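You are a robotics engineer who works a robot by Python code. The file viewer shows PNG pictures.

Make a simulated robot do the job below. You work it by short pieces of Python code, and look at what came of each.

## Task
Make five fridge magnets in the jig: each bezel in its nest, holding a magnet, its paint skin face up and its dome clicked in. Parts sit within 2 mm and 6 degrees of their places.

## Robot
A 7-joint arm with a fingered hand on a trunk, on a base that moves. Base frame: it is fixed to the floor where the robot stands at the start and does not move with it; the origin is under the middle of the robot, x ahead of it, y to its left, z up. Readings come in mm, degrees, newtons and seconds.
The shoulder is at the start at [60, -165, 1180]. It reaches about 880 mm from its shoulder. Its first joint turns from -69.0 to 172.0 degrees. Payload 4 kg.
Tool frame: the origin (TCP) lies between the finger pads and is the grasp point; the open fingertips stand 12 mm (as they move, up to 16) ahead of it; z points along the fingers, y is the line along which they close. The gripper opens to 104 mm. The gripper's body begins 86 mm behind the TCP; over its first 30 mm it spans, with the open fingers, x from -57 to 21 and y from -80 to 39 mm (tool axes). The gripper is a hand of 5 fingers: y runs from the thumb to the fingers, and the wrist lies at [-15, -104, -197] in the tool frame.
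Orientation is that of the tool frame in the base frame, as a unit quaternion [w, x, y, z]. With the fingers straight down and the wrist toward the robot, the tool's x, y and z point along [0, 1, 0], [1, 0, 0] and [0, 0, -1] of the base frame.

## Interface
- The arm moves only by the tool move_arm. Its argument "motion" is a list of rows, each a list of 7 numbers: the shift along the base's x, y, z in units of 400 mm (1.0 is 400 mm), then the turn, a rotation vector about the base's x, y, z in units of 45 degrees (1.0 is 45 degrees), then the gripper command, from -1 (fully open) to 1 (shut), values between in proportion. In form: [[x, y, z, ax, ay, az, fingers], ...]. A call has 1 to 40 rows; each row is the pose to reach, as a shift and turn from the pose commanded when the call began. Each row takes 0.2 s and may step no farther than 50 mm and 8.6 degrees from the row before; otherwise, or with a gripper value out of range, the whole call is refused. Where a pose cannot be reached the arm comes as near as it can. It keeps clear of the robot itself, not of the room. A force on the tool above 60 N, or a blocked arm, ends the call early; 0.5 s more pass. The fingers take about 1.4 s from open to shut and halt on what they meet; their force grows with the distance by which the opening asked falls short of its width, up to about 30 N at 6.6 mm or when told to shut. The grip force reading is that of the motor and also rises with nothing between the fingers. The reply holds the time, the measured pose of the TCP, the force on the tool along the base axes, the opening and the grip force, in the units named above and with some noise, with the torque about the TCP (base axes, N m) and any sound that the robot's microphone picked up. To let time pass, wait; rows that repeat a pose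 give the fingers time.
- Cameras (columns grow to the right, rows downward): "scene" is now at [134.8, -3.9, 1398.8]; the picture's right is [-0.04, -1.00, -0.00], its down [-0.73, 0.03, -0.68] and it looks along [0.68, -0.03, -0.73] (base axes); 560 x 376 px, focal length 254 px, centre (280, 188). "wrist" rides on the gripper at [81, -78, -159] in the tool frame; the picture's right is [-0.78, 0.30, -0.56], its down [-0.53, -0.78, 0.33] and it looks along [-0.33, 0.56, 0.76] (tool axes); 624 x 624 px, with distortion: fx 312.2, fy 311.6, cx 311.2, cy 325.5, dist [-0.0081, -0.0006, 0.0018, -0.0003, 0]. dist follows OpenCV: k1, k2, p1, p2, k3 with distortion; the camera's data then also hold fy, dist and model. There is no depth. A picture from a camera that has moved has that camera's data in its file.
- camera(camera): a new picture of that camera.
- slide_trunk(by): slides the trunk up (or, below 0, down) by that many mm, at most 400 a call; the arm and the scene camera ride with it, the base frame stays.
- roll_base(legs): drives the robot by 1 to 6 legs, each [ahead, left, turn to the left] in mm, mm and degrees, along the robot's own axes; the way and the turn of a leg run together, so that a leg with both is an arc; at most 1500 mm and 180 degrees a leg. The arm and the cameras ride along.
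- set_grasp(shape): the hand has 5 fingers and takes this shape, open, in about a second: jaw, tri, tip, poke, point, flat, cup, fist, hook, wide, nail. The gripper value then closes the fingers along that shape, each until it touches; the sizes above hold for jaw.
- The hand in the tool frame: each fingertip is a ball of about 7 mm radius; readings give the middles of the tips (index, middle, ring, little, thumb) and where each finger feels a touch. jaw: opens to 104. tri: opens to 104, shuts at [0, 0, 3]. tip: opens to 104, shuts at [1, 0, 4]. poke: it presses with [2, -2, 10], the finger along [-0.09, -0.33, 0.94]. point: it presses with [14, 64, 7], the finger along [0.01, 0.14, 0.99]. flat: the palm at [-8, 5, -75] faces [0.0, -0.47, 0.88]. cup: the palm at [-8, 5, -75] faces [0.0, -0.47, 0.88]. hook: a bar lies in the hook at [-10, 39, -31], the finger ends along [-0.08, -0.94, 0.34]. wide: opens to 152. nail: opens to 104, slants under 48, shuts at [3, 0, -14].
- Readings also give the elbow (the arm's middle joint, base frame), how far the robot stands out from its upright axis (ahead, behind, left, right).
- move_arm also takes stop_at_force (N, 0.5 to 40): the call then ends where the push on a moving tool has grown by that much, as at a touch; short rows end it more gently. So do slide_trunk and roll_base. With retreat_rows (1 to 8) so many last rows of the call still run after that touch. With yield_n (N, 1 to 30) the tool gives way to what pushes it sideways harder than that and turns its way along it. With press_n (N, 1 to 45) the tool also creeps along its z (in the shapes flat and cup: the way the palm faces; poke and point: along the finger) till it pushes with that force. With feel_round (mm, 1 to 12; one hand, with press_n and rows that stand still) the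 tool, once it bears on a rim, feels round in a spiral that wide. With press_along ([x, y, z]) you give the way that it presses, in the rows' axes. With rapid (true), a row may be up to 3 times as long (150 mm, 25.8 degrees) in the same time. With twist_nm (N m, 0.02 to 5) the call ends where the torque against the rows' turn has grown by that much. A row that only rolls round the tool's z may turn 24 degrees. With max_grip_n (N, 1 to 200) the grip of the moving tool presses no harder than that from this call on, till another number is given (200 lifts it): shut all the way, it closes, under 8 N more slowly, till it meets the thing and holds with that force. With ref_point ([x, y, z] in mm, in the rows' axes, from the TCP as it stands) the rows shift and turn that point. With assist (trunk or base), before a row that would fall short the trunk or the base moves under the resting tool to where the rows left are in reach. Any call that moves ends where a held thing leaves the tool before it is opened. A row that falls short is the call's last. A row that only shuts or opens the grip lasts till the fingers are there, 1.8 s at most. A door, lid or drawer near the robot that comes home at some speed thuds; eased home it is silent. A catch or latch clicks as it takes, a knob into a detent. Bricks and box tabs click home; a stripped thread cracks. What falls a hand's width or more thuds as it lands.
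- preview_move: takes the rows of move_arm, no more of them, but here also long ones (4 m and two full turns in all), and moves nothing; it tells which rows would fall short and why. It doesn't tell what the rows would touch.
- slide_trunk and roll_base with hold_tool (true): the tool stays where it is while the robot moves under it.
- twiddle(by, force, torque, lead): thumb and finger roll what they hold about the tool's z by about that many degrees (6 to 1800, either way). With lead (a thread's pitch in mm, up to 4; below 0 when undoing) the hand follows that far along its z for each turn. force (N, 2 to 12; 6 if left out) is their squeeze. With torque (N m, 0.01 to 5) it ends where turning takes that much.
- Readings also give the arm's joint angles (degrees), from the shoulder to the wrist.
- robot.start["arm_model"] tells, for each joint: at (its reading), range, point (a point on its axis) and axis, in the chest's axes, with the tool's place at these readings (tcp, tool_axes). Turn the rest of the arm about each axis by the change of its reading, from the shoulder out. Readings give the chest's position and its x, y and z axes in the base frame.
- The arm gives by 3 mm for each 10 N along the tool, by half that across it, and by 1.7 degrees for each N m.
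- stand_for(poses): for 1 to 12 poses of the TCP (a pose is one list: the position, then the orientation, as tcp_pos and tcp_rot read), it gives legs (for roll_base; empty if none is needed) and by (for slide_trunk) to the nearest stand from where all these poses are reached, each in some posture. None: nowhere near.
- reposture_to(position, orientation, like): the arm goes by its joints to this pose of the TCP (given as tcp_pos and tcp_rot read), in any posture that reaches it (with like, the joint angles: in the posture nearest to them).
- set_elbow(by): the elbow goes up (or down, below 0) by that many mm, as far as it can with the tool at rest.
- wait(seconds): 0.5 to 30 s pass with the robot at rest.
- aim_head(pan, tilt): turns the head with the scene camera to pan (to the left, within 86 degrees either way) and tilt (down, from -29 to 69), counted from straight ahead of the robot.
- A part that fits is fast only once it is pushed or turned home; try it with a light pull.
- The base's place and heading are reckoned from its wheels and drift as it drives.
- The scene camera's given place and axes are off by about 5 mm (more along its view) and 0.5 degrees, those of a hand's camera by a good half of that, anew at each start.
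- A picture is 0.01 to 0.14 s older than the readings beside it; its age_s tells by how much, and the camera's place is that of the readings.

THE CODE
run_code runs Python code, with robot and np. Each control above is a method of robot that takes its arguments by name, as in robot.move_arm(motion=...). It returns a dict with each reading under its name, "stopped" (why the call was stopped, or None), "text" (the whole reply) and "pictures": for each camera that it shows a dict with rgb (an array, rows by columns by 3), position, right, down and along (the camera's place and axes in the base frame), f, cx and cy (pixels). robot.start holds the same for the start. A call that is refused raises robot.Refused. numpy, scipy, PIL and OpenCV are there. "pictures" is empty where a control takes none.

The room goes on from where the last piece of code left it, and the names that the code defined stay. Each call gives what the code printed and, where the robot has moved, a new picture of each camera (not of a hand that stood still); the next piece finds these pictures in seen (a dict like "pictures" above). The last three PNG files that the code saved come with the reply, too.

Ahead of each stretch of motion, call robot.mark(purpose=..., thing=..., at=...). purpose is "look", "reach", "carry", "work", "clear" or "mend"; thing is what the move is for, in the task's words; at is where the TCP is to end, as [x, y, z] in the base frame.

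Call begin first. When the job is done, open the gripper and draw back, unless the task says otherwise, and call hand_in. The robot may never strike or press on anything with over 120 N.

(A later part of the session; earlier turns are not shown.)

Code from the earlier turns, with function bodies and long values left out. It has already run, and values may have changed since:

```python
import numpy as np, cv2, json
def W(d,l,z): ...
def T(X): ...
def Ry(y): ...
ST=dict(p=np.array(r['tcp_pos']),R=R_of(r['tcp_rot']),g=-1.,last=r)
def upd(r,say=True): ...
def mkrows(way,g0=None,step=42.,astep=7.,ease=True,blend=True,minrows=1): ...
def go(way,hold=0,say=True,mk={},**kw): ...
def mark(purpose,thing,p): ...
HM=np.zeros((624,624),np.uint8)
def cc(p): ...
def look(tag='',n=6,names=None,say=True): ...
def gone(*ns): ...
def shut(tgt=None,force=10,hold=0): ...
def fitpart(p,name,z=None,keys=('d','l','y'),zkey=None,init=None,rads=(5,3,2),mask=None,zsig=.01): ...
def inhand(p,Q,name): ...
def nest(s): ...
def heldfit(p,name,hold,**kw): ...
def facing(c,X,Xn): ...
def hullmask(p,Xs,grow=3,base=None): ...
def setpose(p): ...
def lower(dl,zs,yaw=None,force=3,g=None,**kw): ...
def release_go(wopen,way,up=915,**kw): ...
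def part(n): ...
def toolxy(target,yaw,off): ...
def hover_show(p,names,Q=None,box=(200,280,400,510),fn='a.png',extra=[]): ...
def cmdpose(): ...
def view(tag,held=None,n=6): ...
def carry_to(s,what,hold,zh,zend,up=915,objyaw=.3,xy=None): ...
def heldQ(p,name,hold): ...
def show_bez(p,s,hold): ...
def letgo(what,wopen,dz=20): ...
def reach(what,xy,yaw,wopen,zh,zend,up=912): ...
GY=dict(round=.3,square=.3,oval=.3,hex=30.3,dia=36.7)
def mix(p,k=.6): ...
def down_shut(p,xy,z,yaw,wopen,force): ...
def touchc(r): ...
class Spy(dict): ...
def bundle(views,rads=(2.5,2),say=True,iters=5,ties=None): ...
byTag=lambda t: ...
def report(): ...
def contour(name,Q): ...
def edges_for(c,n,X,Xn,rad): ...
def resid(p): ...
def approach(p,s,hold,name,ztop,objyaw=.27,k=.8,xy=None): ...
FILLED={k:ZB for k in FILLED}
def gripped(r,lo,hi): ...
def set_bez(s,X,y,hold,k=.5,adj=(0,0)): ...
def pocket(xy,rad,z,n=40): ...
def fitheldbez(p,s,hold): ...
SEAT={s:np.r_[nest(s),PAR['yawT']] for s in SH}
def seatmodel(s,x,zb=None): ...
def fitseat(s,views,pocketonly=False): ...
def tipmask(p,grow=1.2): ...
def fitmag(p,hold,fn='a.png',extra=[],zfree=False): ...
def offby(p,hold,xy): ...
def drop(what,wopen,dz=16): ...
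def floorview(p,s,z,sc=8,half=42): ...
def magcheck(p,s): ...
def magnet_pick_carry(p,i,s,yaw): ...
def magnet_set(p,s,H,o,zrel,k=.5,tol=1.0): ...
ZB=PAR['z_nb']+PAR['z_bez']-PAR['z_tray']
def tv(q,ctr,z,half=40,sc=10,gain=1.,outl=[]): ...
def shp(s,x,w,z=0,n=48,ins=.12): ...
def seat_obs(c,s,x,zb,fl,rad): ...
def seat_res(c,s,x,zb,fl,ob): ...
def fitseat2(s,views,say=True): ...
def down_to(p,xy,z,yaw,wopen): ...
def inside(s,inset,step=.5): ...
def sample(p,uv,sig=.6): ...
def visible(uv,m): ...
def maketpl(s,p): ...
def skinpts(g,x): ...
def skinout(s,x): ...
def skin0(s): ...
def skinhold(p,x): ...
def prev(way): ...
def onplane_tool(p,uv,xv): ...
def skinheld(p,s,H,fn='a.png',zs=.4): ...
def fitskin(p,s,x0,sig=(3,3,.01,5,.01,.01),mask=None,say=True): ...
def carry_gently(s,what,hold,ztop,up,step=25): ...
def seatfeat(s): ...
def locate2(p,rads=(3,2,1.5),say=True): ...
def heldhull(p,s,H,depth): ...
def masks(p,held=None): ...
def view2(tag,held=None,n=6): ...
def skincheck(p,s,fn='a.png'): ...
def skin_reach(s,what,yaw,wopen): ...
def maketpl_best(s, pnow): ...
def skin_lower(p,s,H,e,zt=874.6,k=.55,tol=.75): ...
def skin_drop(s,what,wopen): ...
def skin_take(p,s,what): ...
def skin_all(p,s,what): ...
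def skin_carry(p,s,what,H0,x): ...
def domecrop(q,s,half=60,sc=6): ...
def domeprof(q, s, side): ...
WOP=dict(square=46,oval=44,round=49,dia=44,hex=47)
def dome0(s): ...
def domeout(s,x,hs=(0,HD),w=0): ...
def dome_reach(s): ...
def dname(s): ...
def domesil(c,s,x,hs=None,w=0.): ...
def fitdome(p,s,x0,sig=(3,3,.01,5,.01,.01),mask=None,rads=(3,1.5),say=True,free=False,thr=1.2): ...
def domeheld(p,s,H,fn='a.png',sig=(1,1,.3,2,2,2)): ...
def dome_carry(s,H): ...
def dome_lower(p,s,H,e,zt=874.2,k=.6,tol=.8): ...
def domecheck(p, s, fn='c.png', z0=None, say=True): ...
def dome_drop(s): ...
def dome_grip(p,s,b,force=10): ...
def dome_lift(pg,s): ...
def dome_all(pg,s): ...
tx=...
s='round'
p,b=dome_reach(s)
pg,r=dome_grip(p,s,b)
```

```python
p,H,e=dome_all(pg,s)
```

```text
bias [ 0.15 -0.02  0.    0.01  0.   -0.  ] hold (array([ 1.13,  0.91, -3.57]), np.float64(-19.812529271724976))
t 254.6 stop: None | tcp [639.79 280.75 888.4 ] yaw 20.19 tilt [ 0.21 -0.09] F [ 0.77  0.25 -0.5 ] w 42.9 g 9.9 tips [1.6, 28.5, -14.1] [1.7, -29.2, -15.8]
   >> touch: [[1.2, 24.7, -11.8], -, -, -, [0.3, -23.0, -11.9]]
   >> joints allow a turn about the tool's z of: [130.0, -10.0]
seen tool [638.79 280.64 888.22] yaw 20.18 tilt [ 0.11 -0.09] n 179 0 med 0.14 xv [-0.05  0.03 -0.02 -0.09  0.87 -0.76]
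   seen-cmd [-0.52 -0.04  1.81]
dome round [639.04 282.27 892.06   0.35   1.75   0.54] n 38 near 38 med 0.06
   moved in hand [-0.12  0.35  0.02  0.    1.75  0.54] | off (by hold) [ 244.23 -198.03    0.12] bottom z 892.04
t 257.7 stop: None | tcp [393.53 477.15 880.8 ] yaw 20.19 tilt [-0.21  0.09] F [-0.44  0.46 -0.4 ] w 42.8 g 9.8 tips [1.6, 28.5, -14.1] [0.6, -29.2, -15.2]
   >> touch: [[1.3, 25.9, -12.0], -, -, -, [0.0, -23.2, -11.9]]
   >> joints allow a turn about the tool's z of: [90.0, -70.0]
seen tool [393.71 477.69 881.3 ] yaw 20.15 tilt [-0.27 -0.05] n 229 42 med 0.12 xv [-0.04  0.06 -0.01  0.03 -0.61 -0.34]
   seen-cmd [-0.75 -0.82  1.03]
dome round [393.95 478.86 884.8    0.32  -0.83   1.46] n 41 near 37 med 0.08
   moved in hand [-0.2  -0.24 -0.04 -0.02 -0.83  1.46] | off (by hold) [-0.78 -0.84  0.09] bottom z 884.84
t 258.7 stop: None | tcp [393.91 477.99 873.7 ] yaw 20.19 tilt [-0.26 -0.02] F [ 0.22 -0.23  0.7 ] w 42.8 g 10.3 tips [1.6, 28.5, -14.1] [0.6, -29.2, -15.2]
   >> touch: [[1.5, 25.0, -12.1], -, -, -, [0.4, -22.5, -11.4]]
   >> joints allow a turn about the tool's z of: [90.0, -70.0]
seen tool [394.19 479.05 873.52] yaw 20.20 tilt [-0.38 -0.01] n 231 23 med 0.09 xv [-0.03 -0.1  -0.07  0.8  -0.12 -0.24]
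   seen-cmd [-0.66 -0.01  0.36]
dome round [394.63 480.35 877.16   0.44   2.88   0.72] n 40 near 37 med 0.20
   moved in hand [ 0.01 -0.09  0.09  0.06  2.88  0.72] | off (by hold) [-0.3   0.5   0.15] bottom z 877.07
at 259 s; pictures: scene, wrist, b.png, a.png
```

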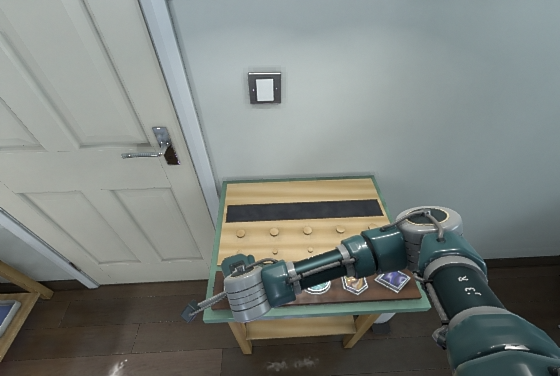

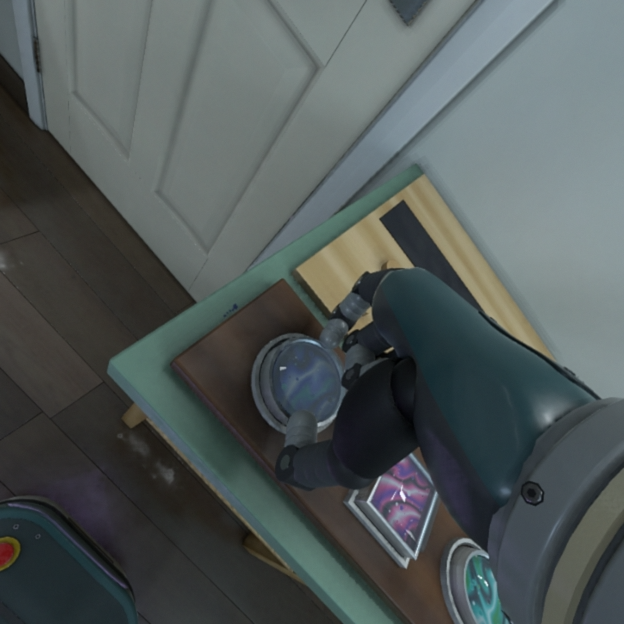

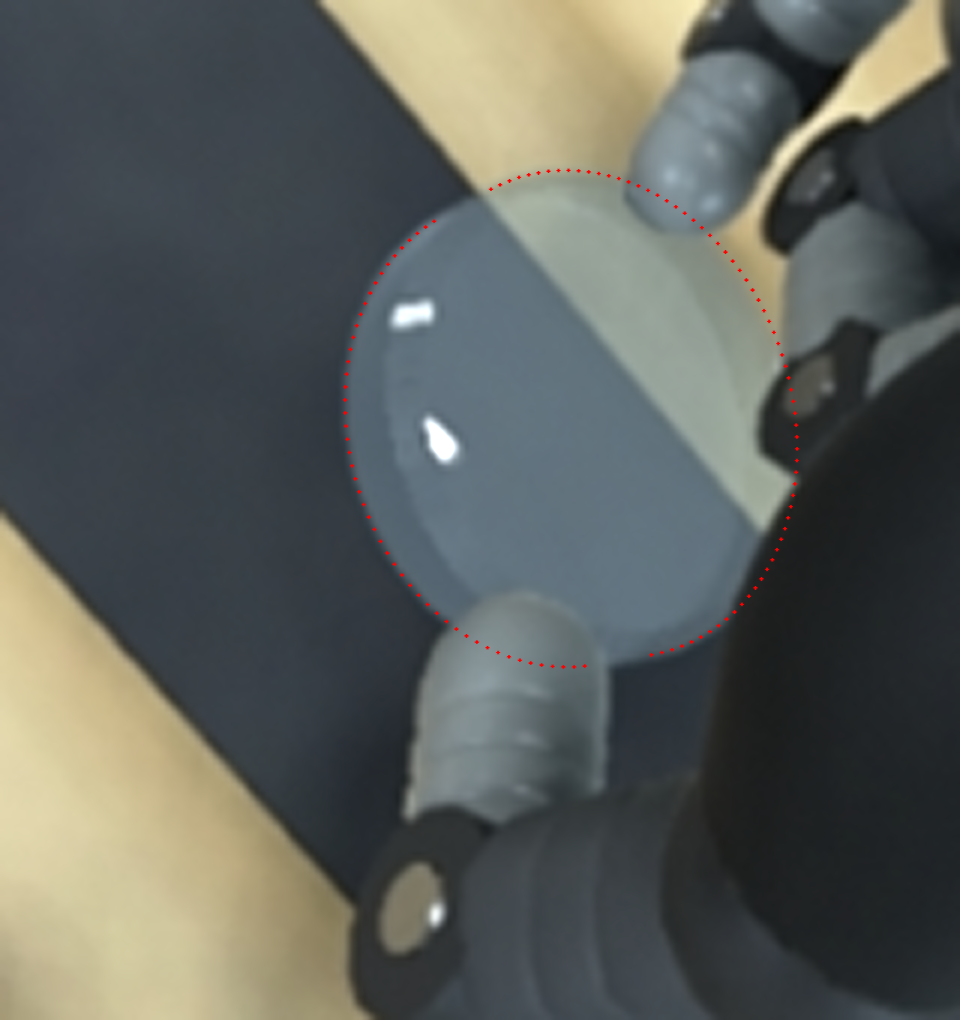

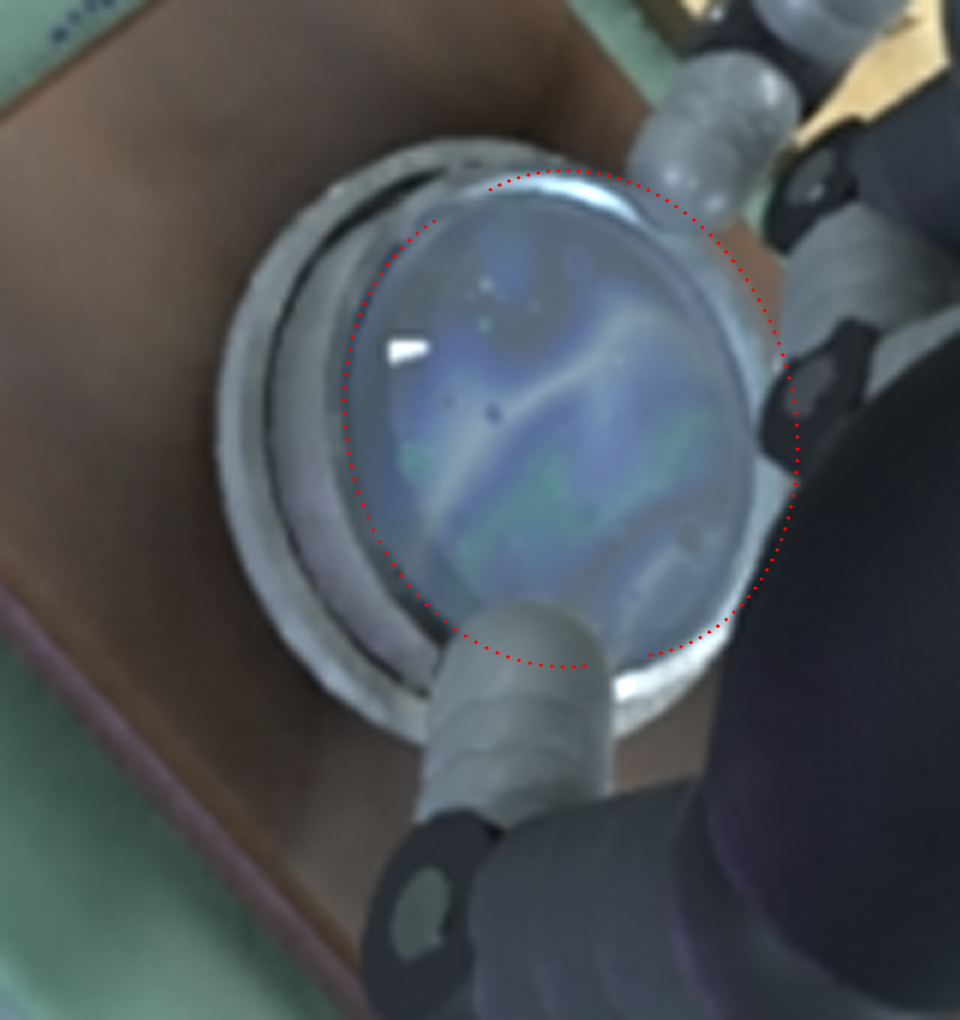

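```python
r=drop(dname(s),WOP[s],dz=36);FILLED[s]=887.
p=view2('after round dome');domecheck(p,s)
mark('reach','round dome',(SEAT[s][0],SEAT[s][1],899))
r=upd(robot.set_grasp(shape='poke'));print(r['text']);ST['g']=-1.
```

```text
t 260.4 stop: None | tcp [393.84 478.62 909.8 ] yaw 20.19 tilt [-0.21  0.09] F [ 0.33  0.93 -0.1 ] w 49.5 g 0.1 tips [1.2, 31.5, -13.2] [0.2, -31.6, -13.6]
   >> joints allow a turn about the tool's z of: [90.0, -60.0]
seen tool [394.33 479.04 910.12] yaw 20.15 tilt [-0.29  0.1 ] n 205 47 med 0.11 xv [-0.06 -0.09  0.05  0.37 -0.22  0.3 ]
   seen-cmd [-0.15  0.07  1.24]
t 262.0 stop: None | tcp [393.65 478.31 909.4 ] yaw 20.19 tilt [-0.21  0.09] F [ 0.27 -0.1  -0.2 ] w 0.0 g 0.1 tips [0.5, 12.8, 6.6] [36.2, 40.0, -30.7]
time: 262.0
tcp_pos: [560.3, 264.2, 909.4]
tcp_rot: [-0.002, 0.738, 0.675, 0.0]
wrist_force: [0.2, -0.2, -0.2]
moment: [0.02, 0.04, -0.01]
width: 0.0
gripper_force: 0.1
shape: poke
fingertips: [[0.5, 12.8, 6.6], [-8.9, -3.5, -45.3], [-24.8, -6.3, -52.5], [-38.1, -9.1, -57.4], [36.2, 40.0, -30.7]]
joint angles: [67.1, 20.4, -102.8, 120.6, 23.7, -81.4, 88.5]
elbow: [374.5, -45.9, 1150.9]
trunk travel left (down, up): [-777.0, 133.0]
robot x, y, heading: [166.1, 349.7, -25.7]
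stands out: [440.0, 240.0, 240.0, 331.0]
chest position: [167.5, 345.2, 1281.5]
chest axes: [[0.9003, -0.4352, -0.0023], [0.4352, 0.9003, 0.0014], [0.0015, -0.0022, 1.0]]
head pan, tilt: [-2.2, 46.8]
at 262 s; pictures: scene, wrist, c.png
```

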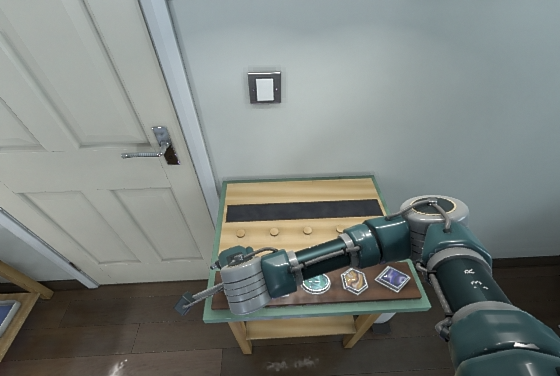

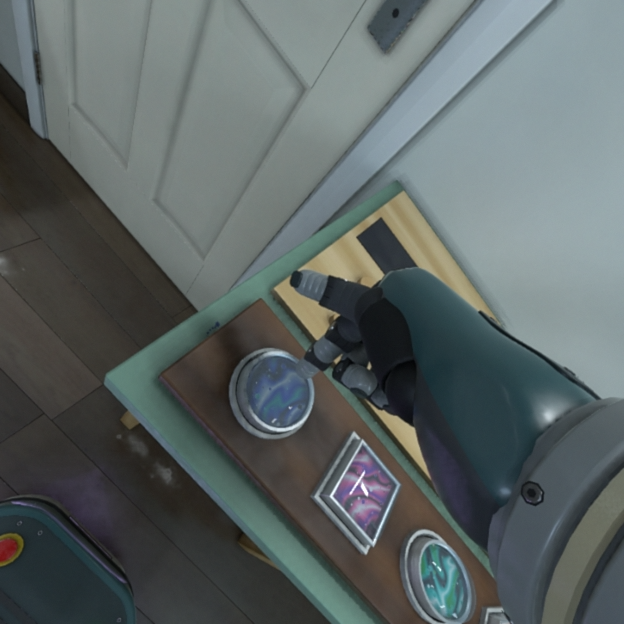

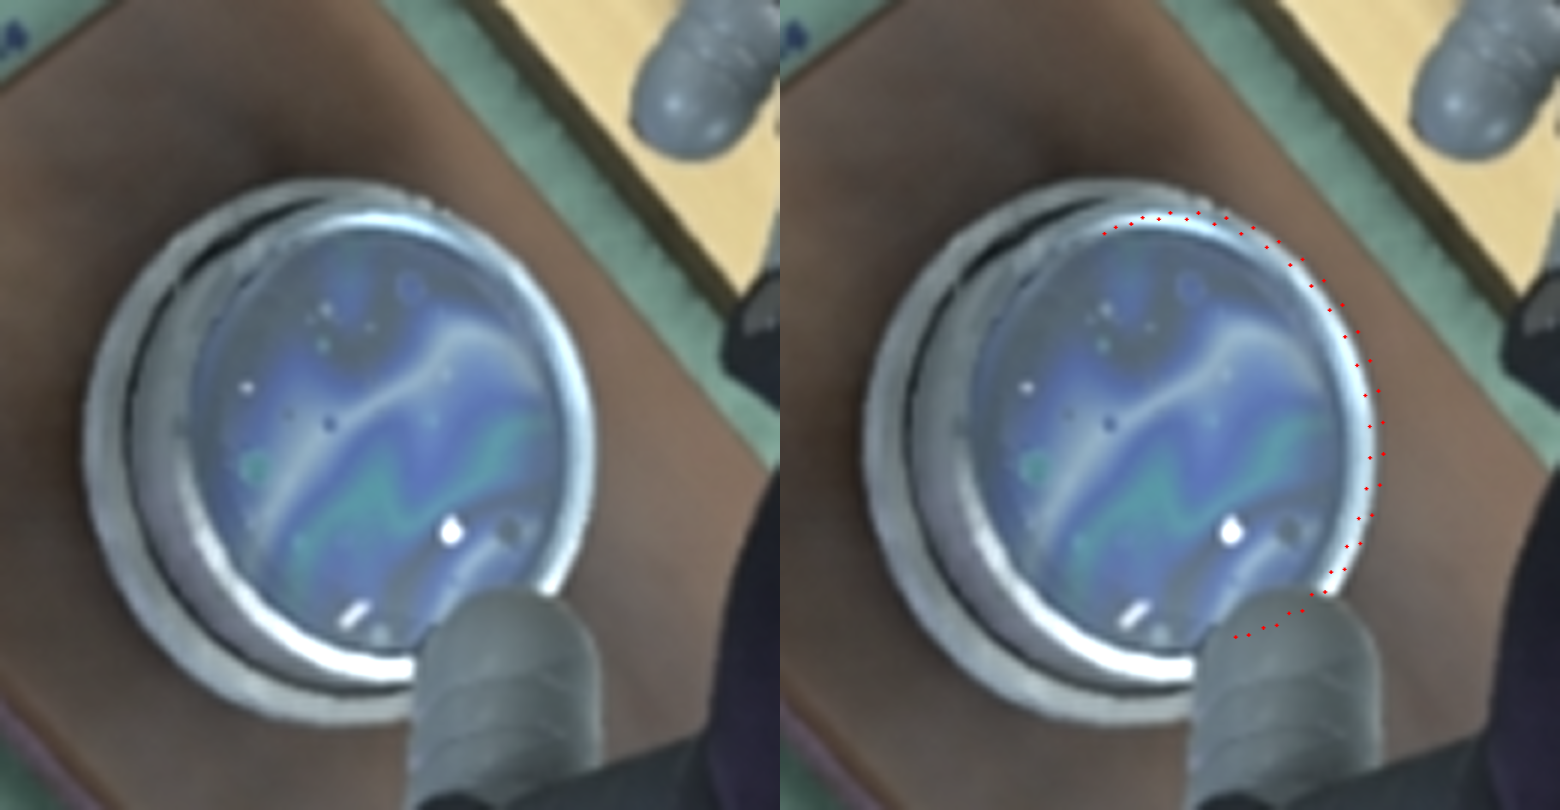

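```python
r=robot.camera(camera='wrist');print(r['text'])
r=upd(robot.wait(seconds=.5));print(r['fingertips'])
```

```text
taken
t 262.5 stop: None | tcp [393.56 478.49 909.4 ] yaw 20.19 tilt [-0.21  0.09] F [-0.18  0.14 -0.2 ] w 0.0 g 0.1 tips [2.4, -3.7, 0.8] [15.9, 8.4, -38.2]
   >> mean force: [-0.19, 0.47, -0.31]
[[2.4, -3.7, 0.8], [-9.3, -3.8, -46.8], [-25.0, -7.3, -54.8], [-36.7, -9.2, -61.0], [15.9, 8.4, -38.2]]
at 263 s; pictures: scene, wrist
```

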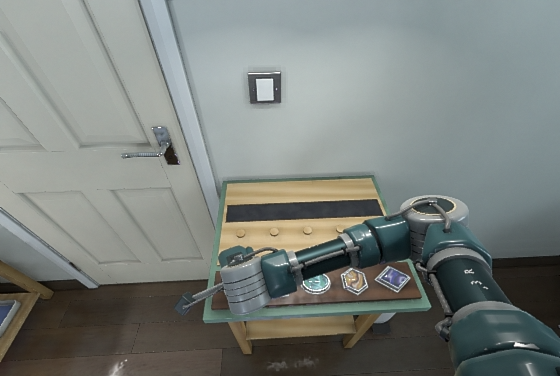

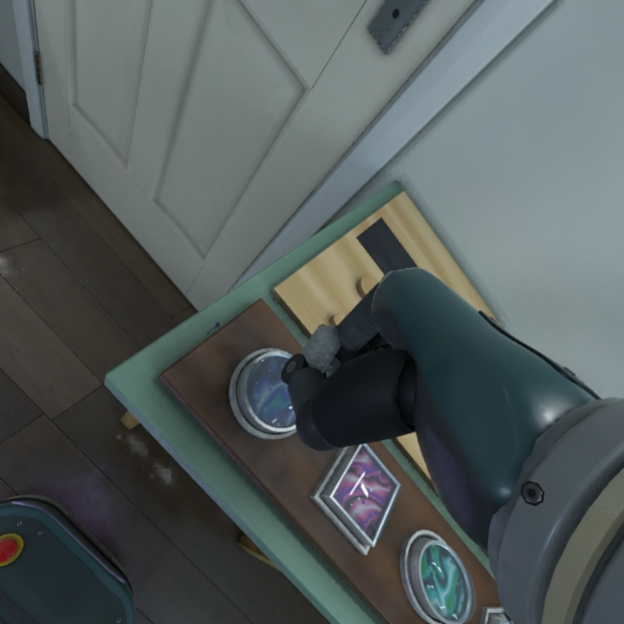

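```python
POKE=np.array([2.3,-3.3])
def press_rows(s,zs,yaw=20.):
    b=toolxy(SEAT[s][:2],yaw,POKE);d=W(b[0],b[1],0)-ST['p']*[1,1,0];rv=np.degrees((Ry(yaw)*ST['R'].inv()).as_rotvec())
    return b,[[float(d[0]/400),float(d[1]/400),float((z-ST['p'][2])/400),*map(float,rv/45),ST['g']] for z in zs]
s='round';setpose(p);ST['p']=cmdpose()*.5+ST['p']*.5
b,rows=press_rows(s,[906,902,899.5]+list(np.arange(898,885,-1.2)))
mark('work',dname(s),(b[0],b[1],890))
r=upd(robot.move_arm(motion=rows,stop_at_force=15));print(r['text'])
```

```text
t 266.1 stop: stopped in row 14: the force on the tool changed by as much as was asked; the commanded pose now lies on the row's line, as far along as the tool got | tcp [397.06 478.59 895.9 ] yaw 19.95 tilt [-0.02  0.26] F [-4.33 -1.83  6.1 ] w 0.0 g 0.1 tips [4.0, -7.2, -0.1] [15.1, 6.0, -35.7]
   >> touch: [[6.2, -3.9, 7.7], -, -, -, -]
   >> joints allow a turn about the tool's z of: [90.0, -70.0]
   >> heard: snap
   >> stopped in row 14: the force on the tool changed by as much as was asked; the commanded pose now lies on the row's line, as far along as the tool got
time: 266.1
tcp_pos: [563.5, 263.0, 895.9]
tcp_rot: [-0.001, 0.739, 0.673, 0.002]
wrist_force: [-4.7, 0.2, 6.1]
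moment: [0.06, 0.02, 0.01]
width: 0.0
gripper_force: 0.1
shape: poke
fingertips: [[4.0, -7.2, -0.1], [-9.3, -3.8, -46.8], [-25.0, -7.3, -54.8], [-36.7, -9.2, -61.0], [15.1, 6.0, -35.7]]
touch: [[6.2, -3.9, 7.7], -, -, -, -]
joint angles: [65.4, 20.4, -103.1, 118.5, 21.7, -79.9, 88.2]
elbow: [369.1, -45.6, 1143.2]
joints allow a turn about the tool's z of: [90.0, -70.0]
trunk travel left (down, up): [-777.0, 133.0]
robot x, y, heading: [166.1, 349.7, -25.7]
stands out: [443.0, 240.0, 240.0, 331.0]
chest position: [167.4, 345.8, 1282.0]
chest axes: [[0.9004, -0.4351, -0.0007], [0.4351, 0.9004, 0.0018], [-0.0002, -0.0019, 1.0]]
head pan, tilt: [-2.2, 46.8]
heard: snap
stopped in row 14: the force on the tool changed by as much as was asked; the commanded pose now lies on the row's line, as far along as the tool got
at 266 s; pictures: scene, wrist
```

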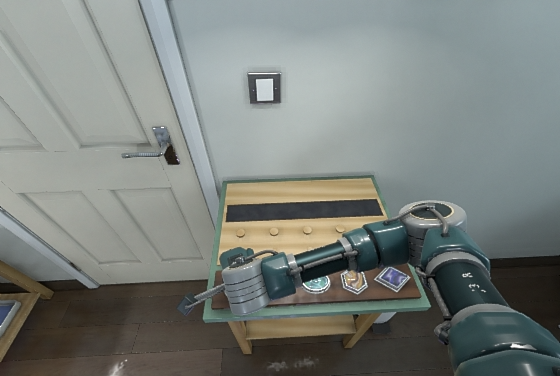

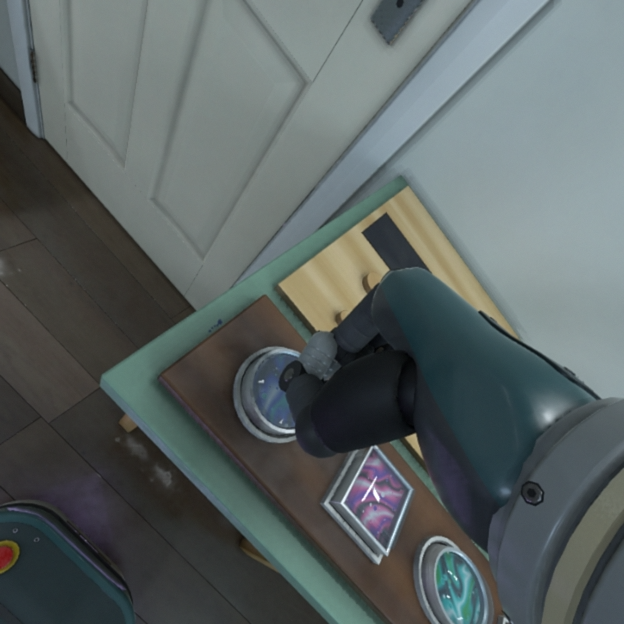

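```python
def poke_over(s,yaw=20.):
    ST['p']=cmdpose();here=T(ST['p']);b=toolxy(SEAT[s][:2],yaw,POKE);mark('reach',dname(s),(b[0],b[1],898))
    way=[((here[0],here[1]-1,908),None,None),((b[0],b[1]+14,908),yaw,None),((b[0],b[1],902.5),yaw,None)]
    return go(way,hold=0)
def domedepth(p,s,fn=None,say=True):
    """depth of the dome's foot under the rim, from its far top edge where that stands out against the jig"""
    c=cc(p);m=p['mask2'];X=shp(s,SEAT[s],3.5,ZB,64,0)[0];bz=hullmask(p,[X,X*[1,1,0]+[0,0,869]],1,np.zeros_like(HM))
    zs=np.arange(0,7.01,.1);sc=[];ref=domesil(c,s,np.r_[SEAT[s][:2],ZB-4.85,SEAT[s][2],0,0])
    ok=~ref[2]&visible(ref[0],m)&visible(ref[0],bz)
    if ok.sum()<5: print(s,'no free edge',ok.sum());return None
    G=[]
    for z in zs:
        u,n,near,_=domesil(c,s,np.r_[SEAT[s][:2],ZB-z,SEAT[s][2],0,0])
        a=sample(p,u[ok]-n[ok]*.5,.7);b=sample(p,u[ok]+n[ok]*.5,.7);g=(a[:,2]-a[:,0])-(b[:,2]-b[:,0]);G.append(g*visible(u[ok],bz))
    G=np.array(G);d=zs[G.mean(1).argmax()];k=len(G[0])//3
    print(s,p['tag'],'depth %.1f'%d,'n',ok.sum(),'thirds',[round(float(zs[G[:,i*k:(i+1)*k].mean(1).argmax()]),1) for i in range(3)],'contrast %.1f'%G.mean(1).max())
    return d
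r=poke_over('square');p=view2('poke over square');domecheck(p,'round')
for q,s_ in((p,'round'),(byTag('hex dome low'),'square'),(byTag('after hex dome'),'square'),(byTag('dia dome low'),'oval'),(byTag('after dia dome'),'oval')): domedepth(q,s_)
```

```text
t 267.4 stop: None | tcp [400.44 380.64 901.6 ] yaw 19.78 tilt [-0.07 -0.47] F [ 0.35 -0.28 -0.2 ] w 0.0 g 0.0 tips [1.1, -0.2, 2.2] [5.9, -2.7, -41.2]
   >> joints allow a turn about the tool's z of: [90.0, -60.0]
seen tool [399.7  380.06 902.25] yaw 19.77 tilt [-0.03 -0.45] n 286 63 med 0.08 xv [ 0.04  0.   -0.02  0.41  0.84 -0.79]
   seen-cmd [0.59 0.11 0.29]
round no free edge 0
square hex dome low depth 2.9 n 30 thirds [2.8, 2.9, 3.0] contrast 6.9
square after hex dome depth 3.4 n 13 thirds [3.4, 3.4, 3.4] contrast 6.7
oval dia dome low depth 3.3 n 31 thirds [3.2, 3.2, 3.5] contrast 8.2
oval after dia dome depth 3.7 n 21 thirds [3.5, 3.6, 3.9] contrast 8.7
at 267 s; pictures: scene, wrist, c.png
```

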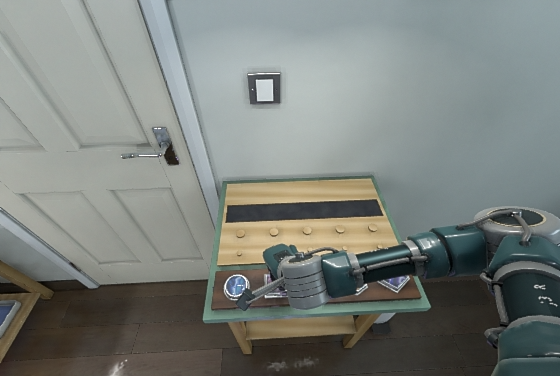

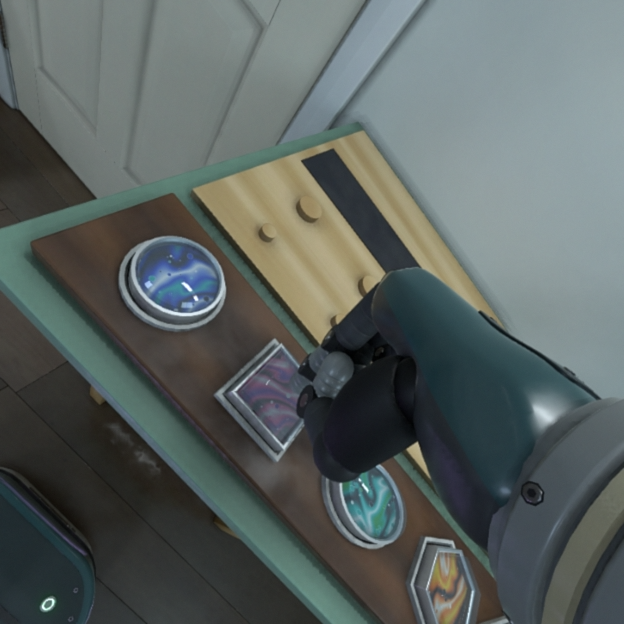

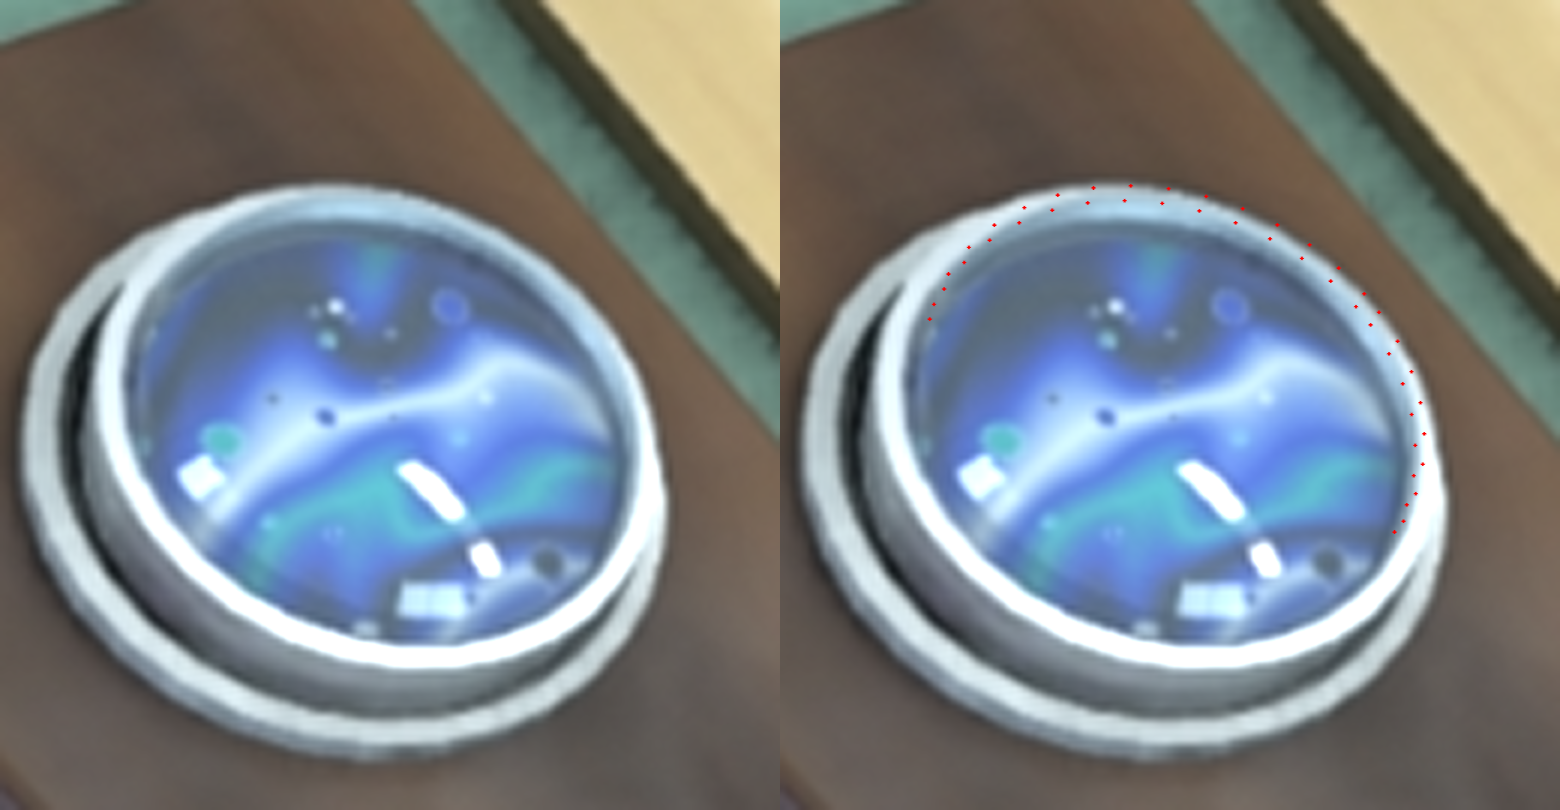

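```python
POKE=np.array([1.5,-1.0]);SN={}
def press(s,F=15,zend=884):
    ST['p']=cmdpose()*.4+ST['p']*.6;z0=ST['p'][2]
    b,rows=press_rows(s,list(np.arange(z0-1,zend,-1.6)))
    mark('work',dname(s),(b[0],b[1],895))
    r=upd(robot.move_arm(motion=rows,stop_at_force=F));SN[s]=r.get('heard');print('HEARD',SN[s]);return r
r=press('square');p=view2('pressed square')
```

```text
t 269.7 stop: stopped in row 9: the force on the tool changed by as much as was asked; the commanded pose now lies on the row's line, as far along as the tool got | tcp [398.07 380.74 900.6 ] yaw 19.78 tilt [0.64 0.35] F [-0.43  0.9   5.7 ] w 0.0 g 0.0 tips [1.6, 0.7, 3.0] [5.9, -2.7, -41.2]
   >> touch: [[5.2, 4.9, 10.7], -, -, -, -]
   >> joints allow a turn about the tool's z of: [90.0, -60.0]
   >> heard: snap
   >> stopped in row 9: the force on the tool changed by as much as was asked; the commanded pose now lies on the row's line, as far along as the tool got
HEARD snap
seen tool [398.29 379.57 900.25] yaw 19.81 tilt [0.53 0.33] n 290 62 med 0.09 xv [-0.04 -0.03 -0.    0.69  0.46 -0.06]
   seen-cmd [1.29 0.12 2.88]
at 270 s; pictures: scene, wrist
```

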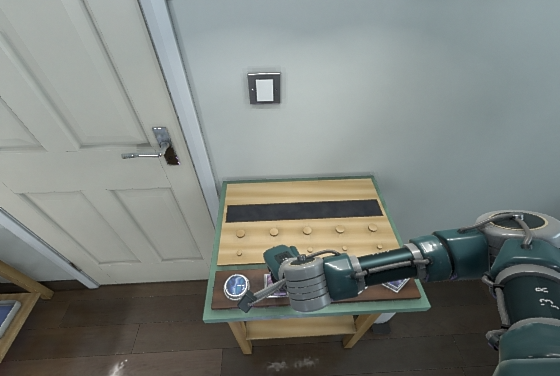

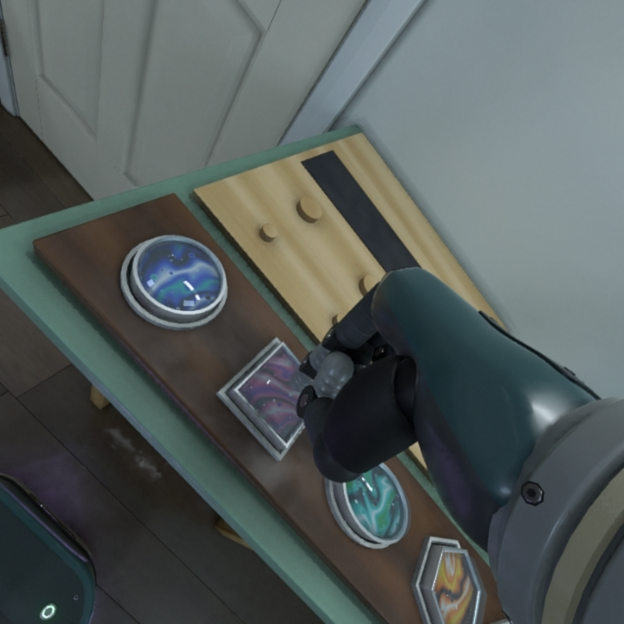

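```python
POKE=np.array([3.,2.5])
def poke_over(s,yaw=20.):
    ST['p']=cmdpose();here=T(ST['p']);b=toolxy(SEAT[s][:2],yaw,POKE);mark('reach',dname(s),(b[0],b[1],902))
    way=[((here[0],here[1]-2,911),None,None),((b[0],b[1]+16,911),yaw,None),((b[0],b[1],905),yaw,None)]
    return go(way,hold=0)
r=poke_over('oval');p=view2('poke over oval');domecheck(p,'round','b.png');domedepth(p,'round');domedepth(p,'square');domecheck(p,'square')
r=press('oval');p=view2('pressed oval')
```

```text
t 271.0 stop: None | tcp [393.67 276.79 905.2 ] yaw 20.19 tilt [-0.19 -0.17] F [-0.2   1.12  0.5 ] w 0.0 g 0.0 tips [1.6, 0.7, 3.0] [5.9, -2.7, -41.2]
   >> joints allow a turn about the tool's z of: [100.0, -50.0]
seen tool [393.88 276.89 905.24] yaw 20.29 tilt [-0.21 -0.28] n 352 87 med 0.13 xv [ 0.02  0.02 -0.06  0.71 -0.27 -0.  ]
   seen-cmd [-0.31  0.76  0.  ]
round poke over oval depth 4.3 n 14 thirds [3.9, 4.1, 4.3] contrast 9.1
square no free edge 0
t 273.6 stop: stopped in row 10: the force on the tool changed by as much as was asked; the commanded pose now lies on the row's line, as far along as the tool got | tcp [396.9  276.99 898.8 ] yaw 19.87 tilt [0.17 0.42] F [-0.95 -0.56  3.5 ] w 0.0 g 0.1 tips [1.7, -0.1, 2.9] [5.9, -2.7, -41.2]
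   >> touch: [[4.6, 2.9, 11.3], -, -, -, -]
   >> joints allow a turn about the tool's z of: [100.0, -50.0]
   >> heard: snap
   >> stopped in row 10: the force on the tool changed by as much as was asked; the commanded pose now lies on the row's line, as far along as the tool got
HEARD snap
seen tool [396.47 277.17 899.31] yaw 19.83 tilt [0.22 0.33] n 330 88 med 0.12 xv [ 0.01  0.12 -0.   -0.27  0.37 -0.53]
   seen-cmd [-1.21 -0.11  1.07]
at 274 s; pictures: scene, wrist, b.png, c.png
```

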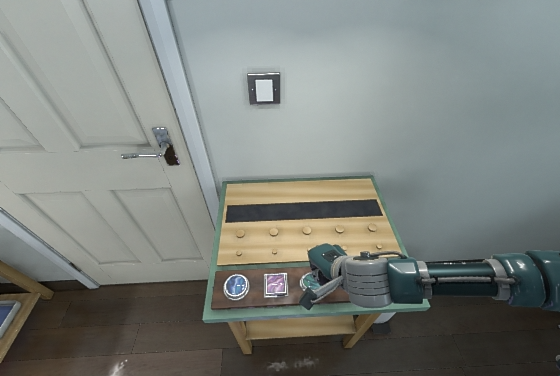

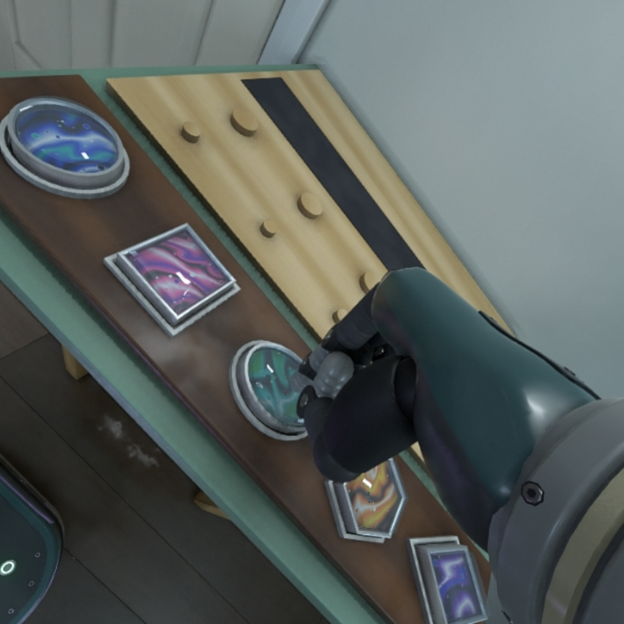

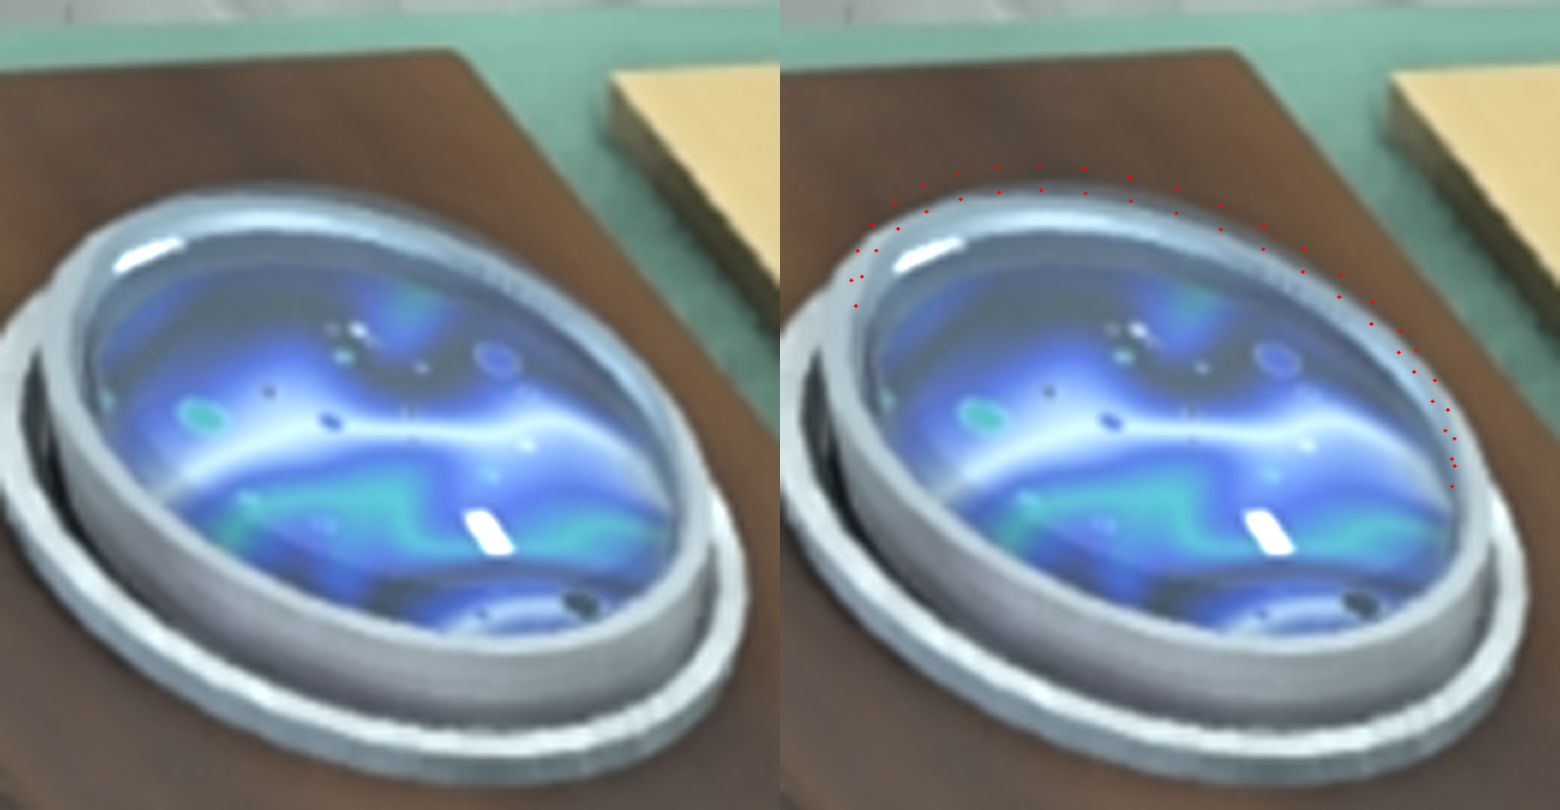

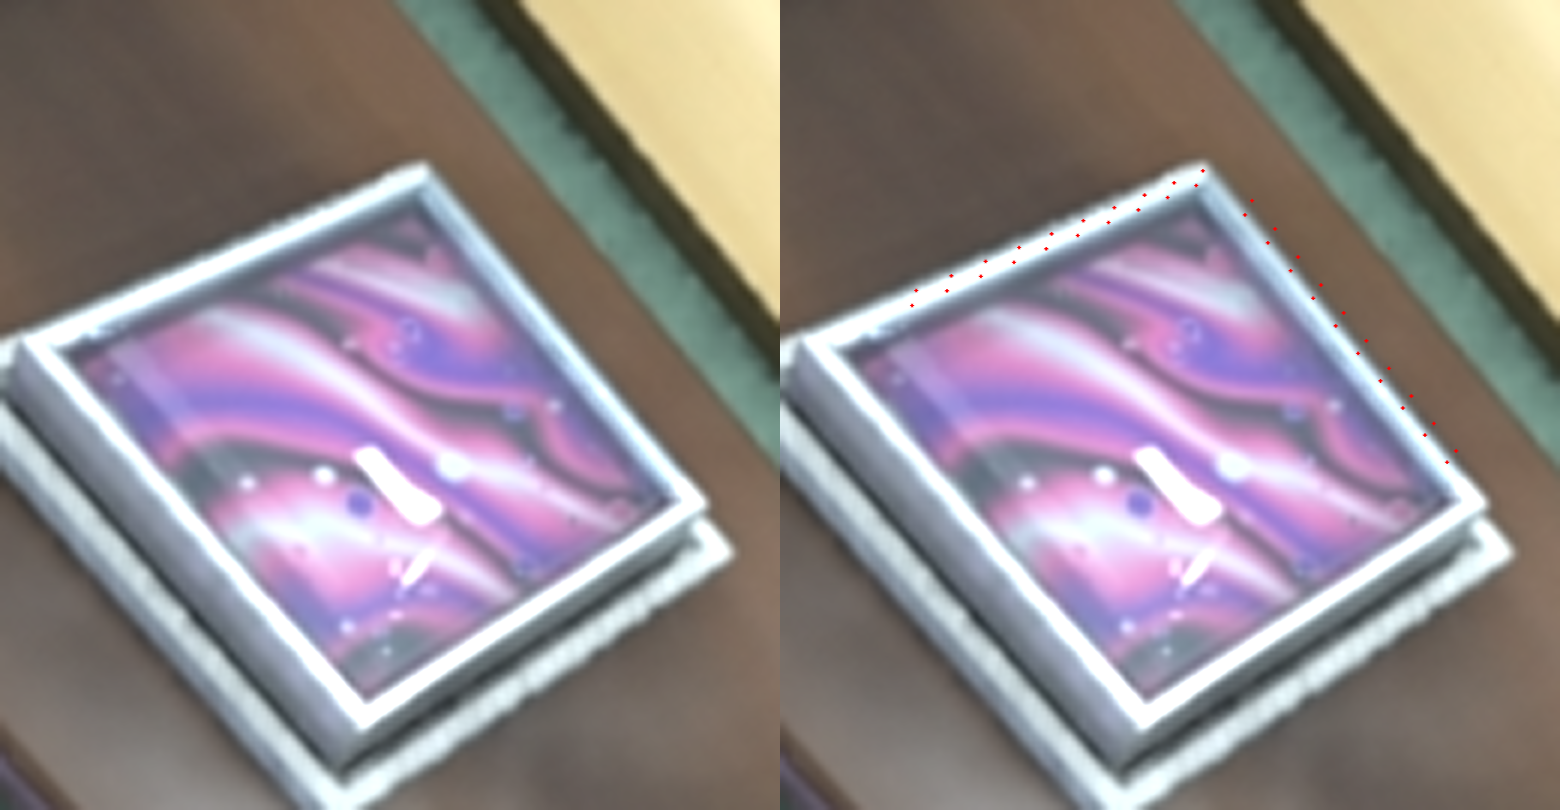

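```python
r=poke_over('hex');p=view2('poke over hex');domedepth(p,'round');domedepth(p,'square');domecheck(p,'square')
r=press('hex');p=view2('pressed hex');domedepth(p,'square')
```

```text
t 274.9 stop: None | tcp [394.46 176.84 903.  ] yaw 19.95 tilt [ 0.21 -0.09] F [ 0.22 -0.   -0.2 ] w 0.0 g 0.1 tips [2.1, 0.6, 2.9] [5.9, -2.7, -41.2]
   >> joints allow a turn about the tool's z of: [120.0, -20.0]
seen tool [394.4  176.78 904.04] yaw 19.92 tilt [ 0.15 -0.16] n 247 84 med 0.11 xv [-0.09 -0.02 -0.07  0.81  0.44 -0.6 ]
   seen-cmd [-0.08  0.63 -1.1 ]
round no free edge 3
square no free edge 0
t 277.5 stop: stopped in row 10: the force on the tool changed by as much as was asked; the commanded pose now lies on the row's line, as far along as the tool got | tcp [395.58 176.81 899.4 ] yaw 19.87 tilt [0.39 0.34] F [-0.91 -0.65  2.8 ] w 0.0 g 0.0 tips [2.1, 0.6, 2.9] [5.9, -2.7, -41.2]
   >> touch: [[5.1, 4.7, 11.1], -, -, -, -]
   >> joints allow a turn about the tool's z of: [120.0, -20.0]
   >> heard: snap
   >> stopped in row 10: the force on the tool changed by as much as was asked; the commanded pose now lies on the row's line, as far along as the tool got
HEARD snap
seen tool [396.03 176.09 900.04] yaw 19.95 tilt [0.28 0.21] n 250 78 med 0.12 xv [-0.05 -0.06 -0.03  0.94  0.05 -0.15]
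   seen-cmd [ 1.   -0.03  1.15]
square pressed hex depth 4.8 n 15 thirds [4.8, 4.9, 4.8] contrast 9.5
at 277 s; pictures: scene, wrist, c.png
```

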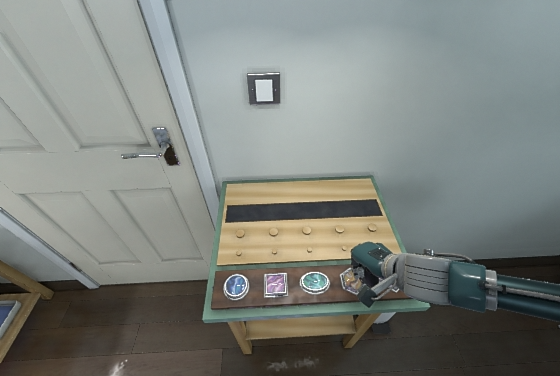

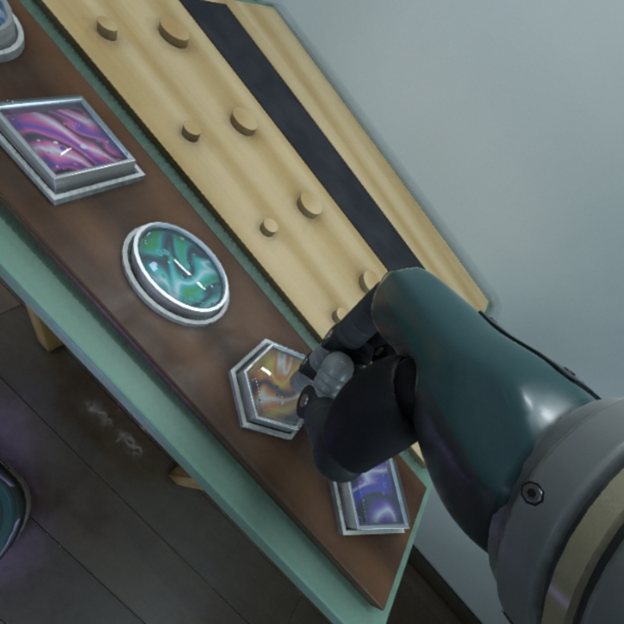

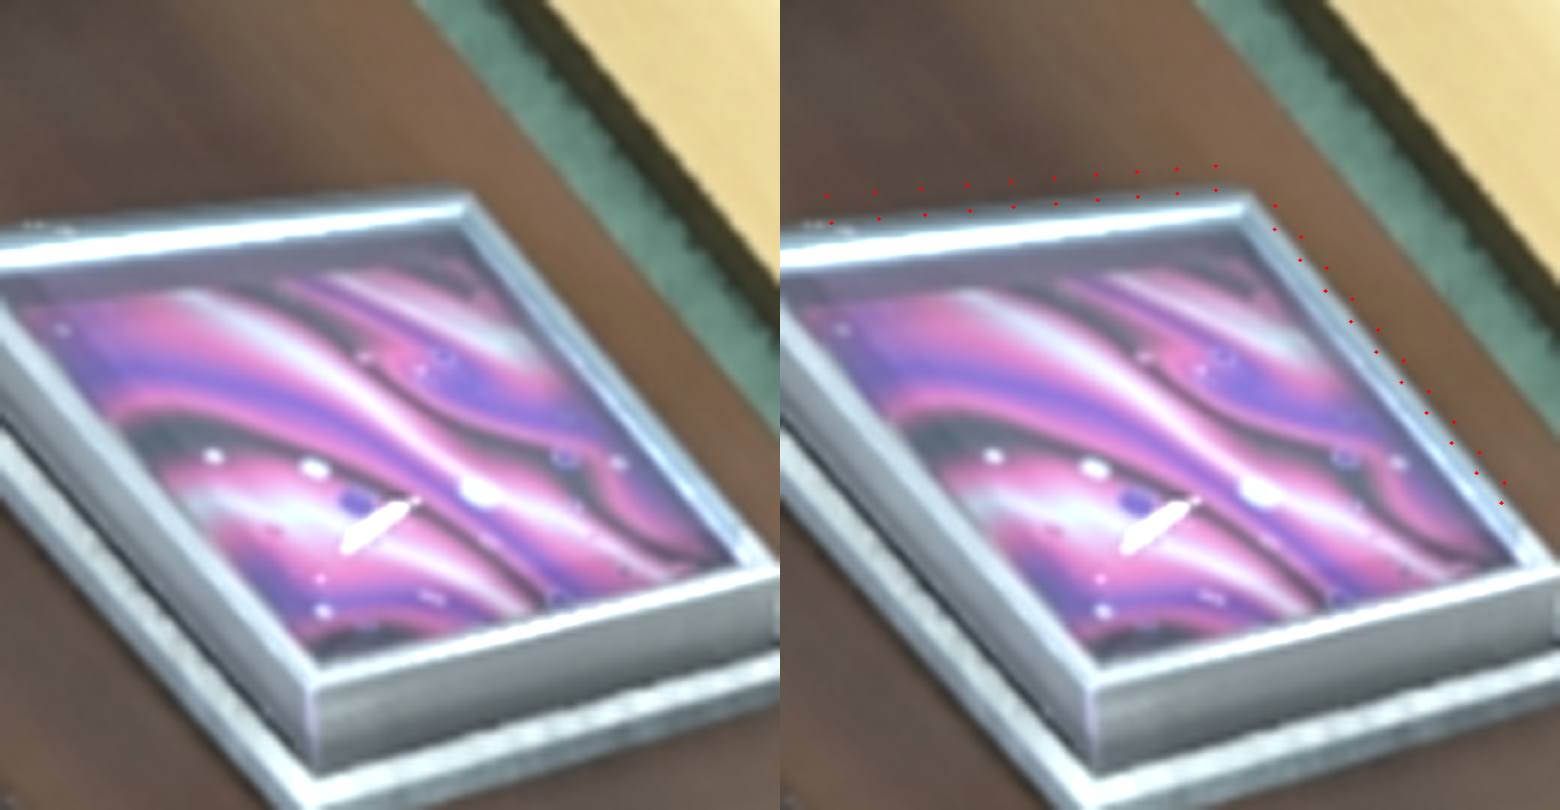

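```python
SEAT['dia']=np.array([397.2,80.7,.24])
r=poke_over('dia');p=view2('poke over dia');domedepth(p,'oval');domedepth(p,'square');domecheck(p,'oval')
r=press('dia');p=view2('pressed dia');domedepth(p,'oval');print(SN)
```

```text
t 279.2 stop: None | tcp [395.65  76.75 906.3 ] yaw 20.03 tilt [-0.45 -0.19] F [-0.05 -0.13 -0.2 ] w 0.0 g 0.0 tips [2.1, 0.6, 2.9] [5.9, -2.7, -41.2]
   >> joints allow a turn about the tool's z of: [140.0, 0.0]
seen tool [395.84  77.88 905.14] yaw 20.04 tilt [-0.45 -0.23] n 219 70 med 0.09 xv [ 0.01  0.05 -0.02 -0.74 -0.61  0.6 ]
   seen-cmd [0.17 0.88 0.11]
oval poke over dia depth 4.6 n 14 thirds [4.3, 4.7, 4.6] contrast 12.4
square poke over dia depth 4.0 n 9 thirds [4.0, 4.0, 4.0] contrast 16.0
t 281.6 stop: stopped in row 10: the force on the tool changed by as much as was asked; the commanded pose now lies on the row's line, as far along as the tool got | tcp [399.04  78.46 900.2 ] yaw 20.03 tilt [0.49 0.29] F [-0.81 -0.16  3.2 ] w 0.0 g 0.0 tips [1.7, -0.3, 3.1] [5.9, -2.7, -41.2]
   >> touch: [[4.7, 2.0, 11.8], -, -, -, -]
   >> joints allow a turn about the tool's z of: [140.0, 0.0]
   >> heard: snap
   >> stopped in row 10: the force on the tool changed by as much as was asked; the commanded pose now lies on the row's line, as far along as the tool got
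HEARD snap
seen tool [399.98  77.53 899.69] yaw 20.10 tilt [0.66 0.24] n 212 68 med 0.10 xv [ 0.08  0.09 -0.06  0.55  0.8   0.33]
   seen-cmd [0.63 0.44 0.71]
oval pressed dia depth 4.7 n 16 thirds [4.3, 4.7, 4.7] contrast 11.4
{'square': 'snap', 'oval': 'snap', 'hex': 'snap', 'dia': 'snap'}
at 282 s; pictures: scene, wrist, c.png
```

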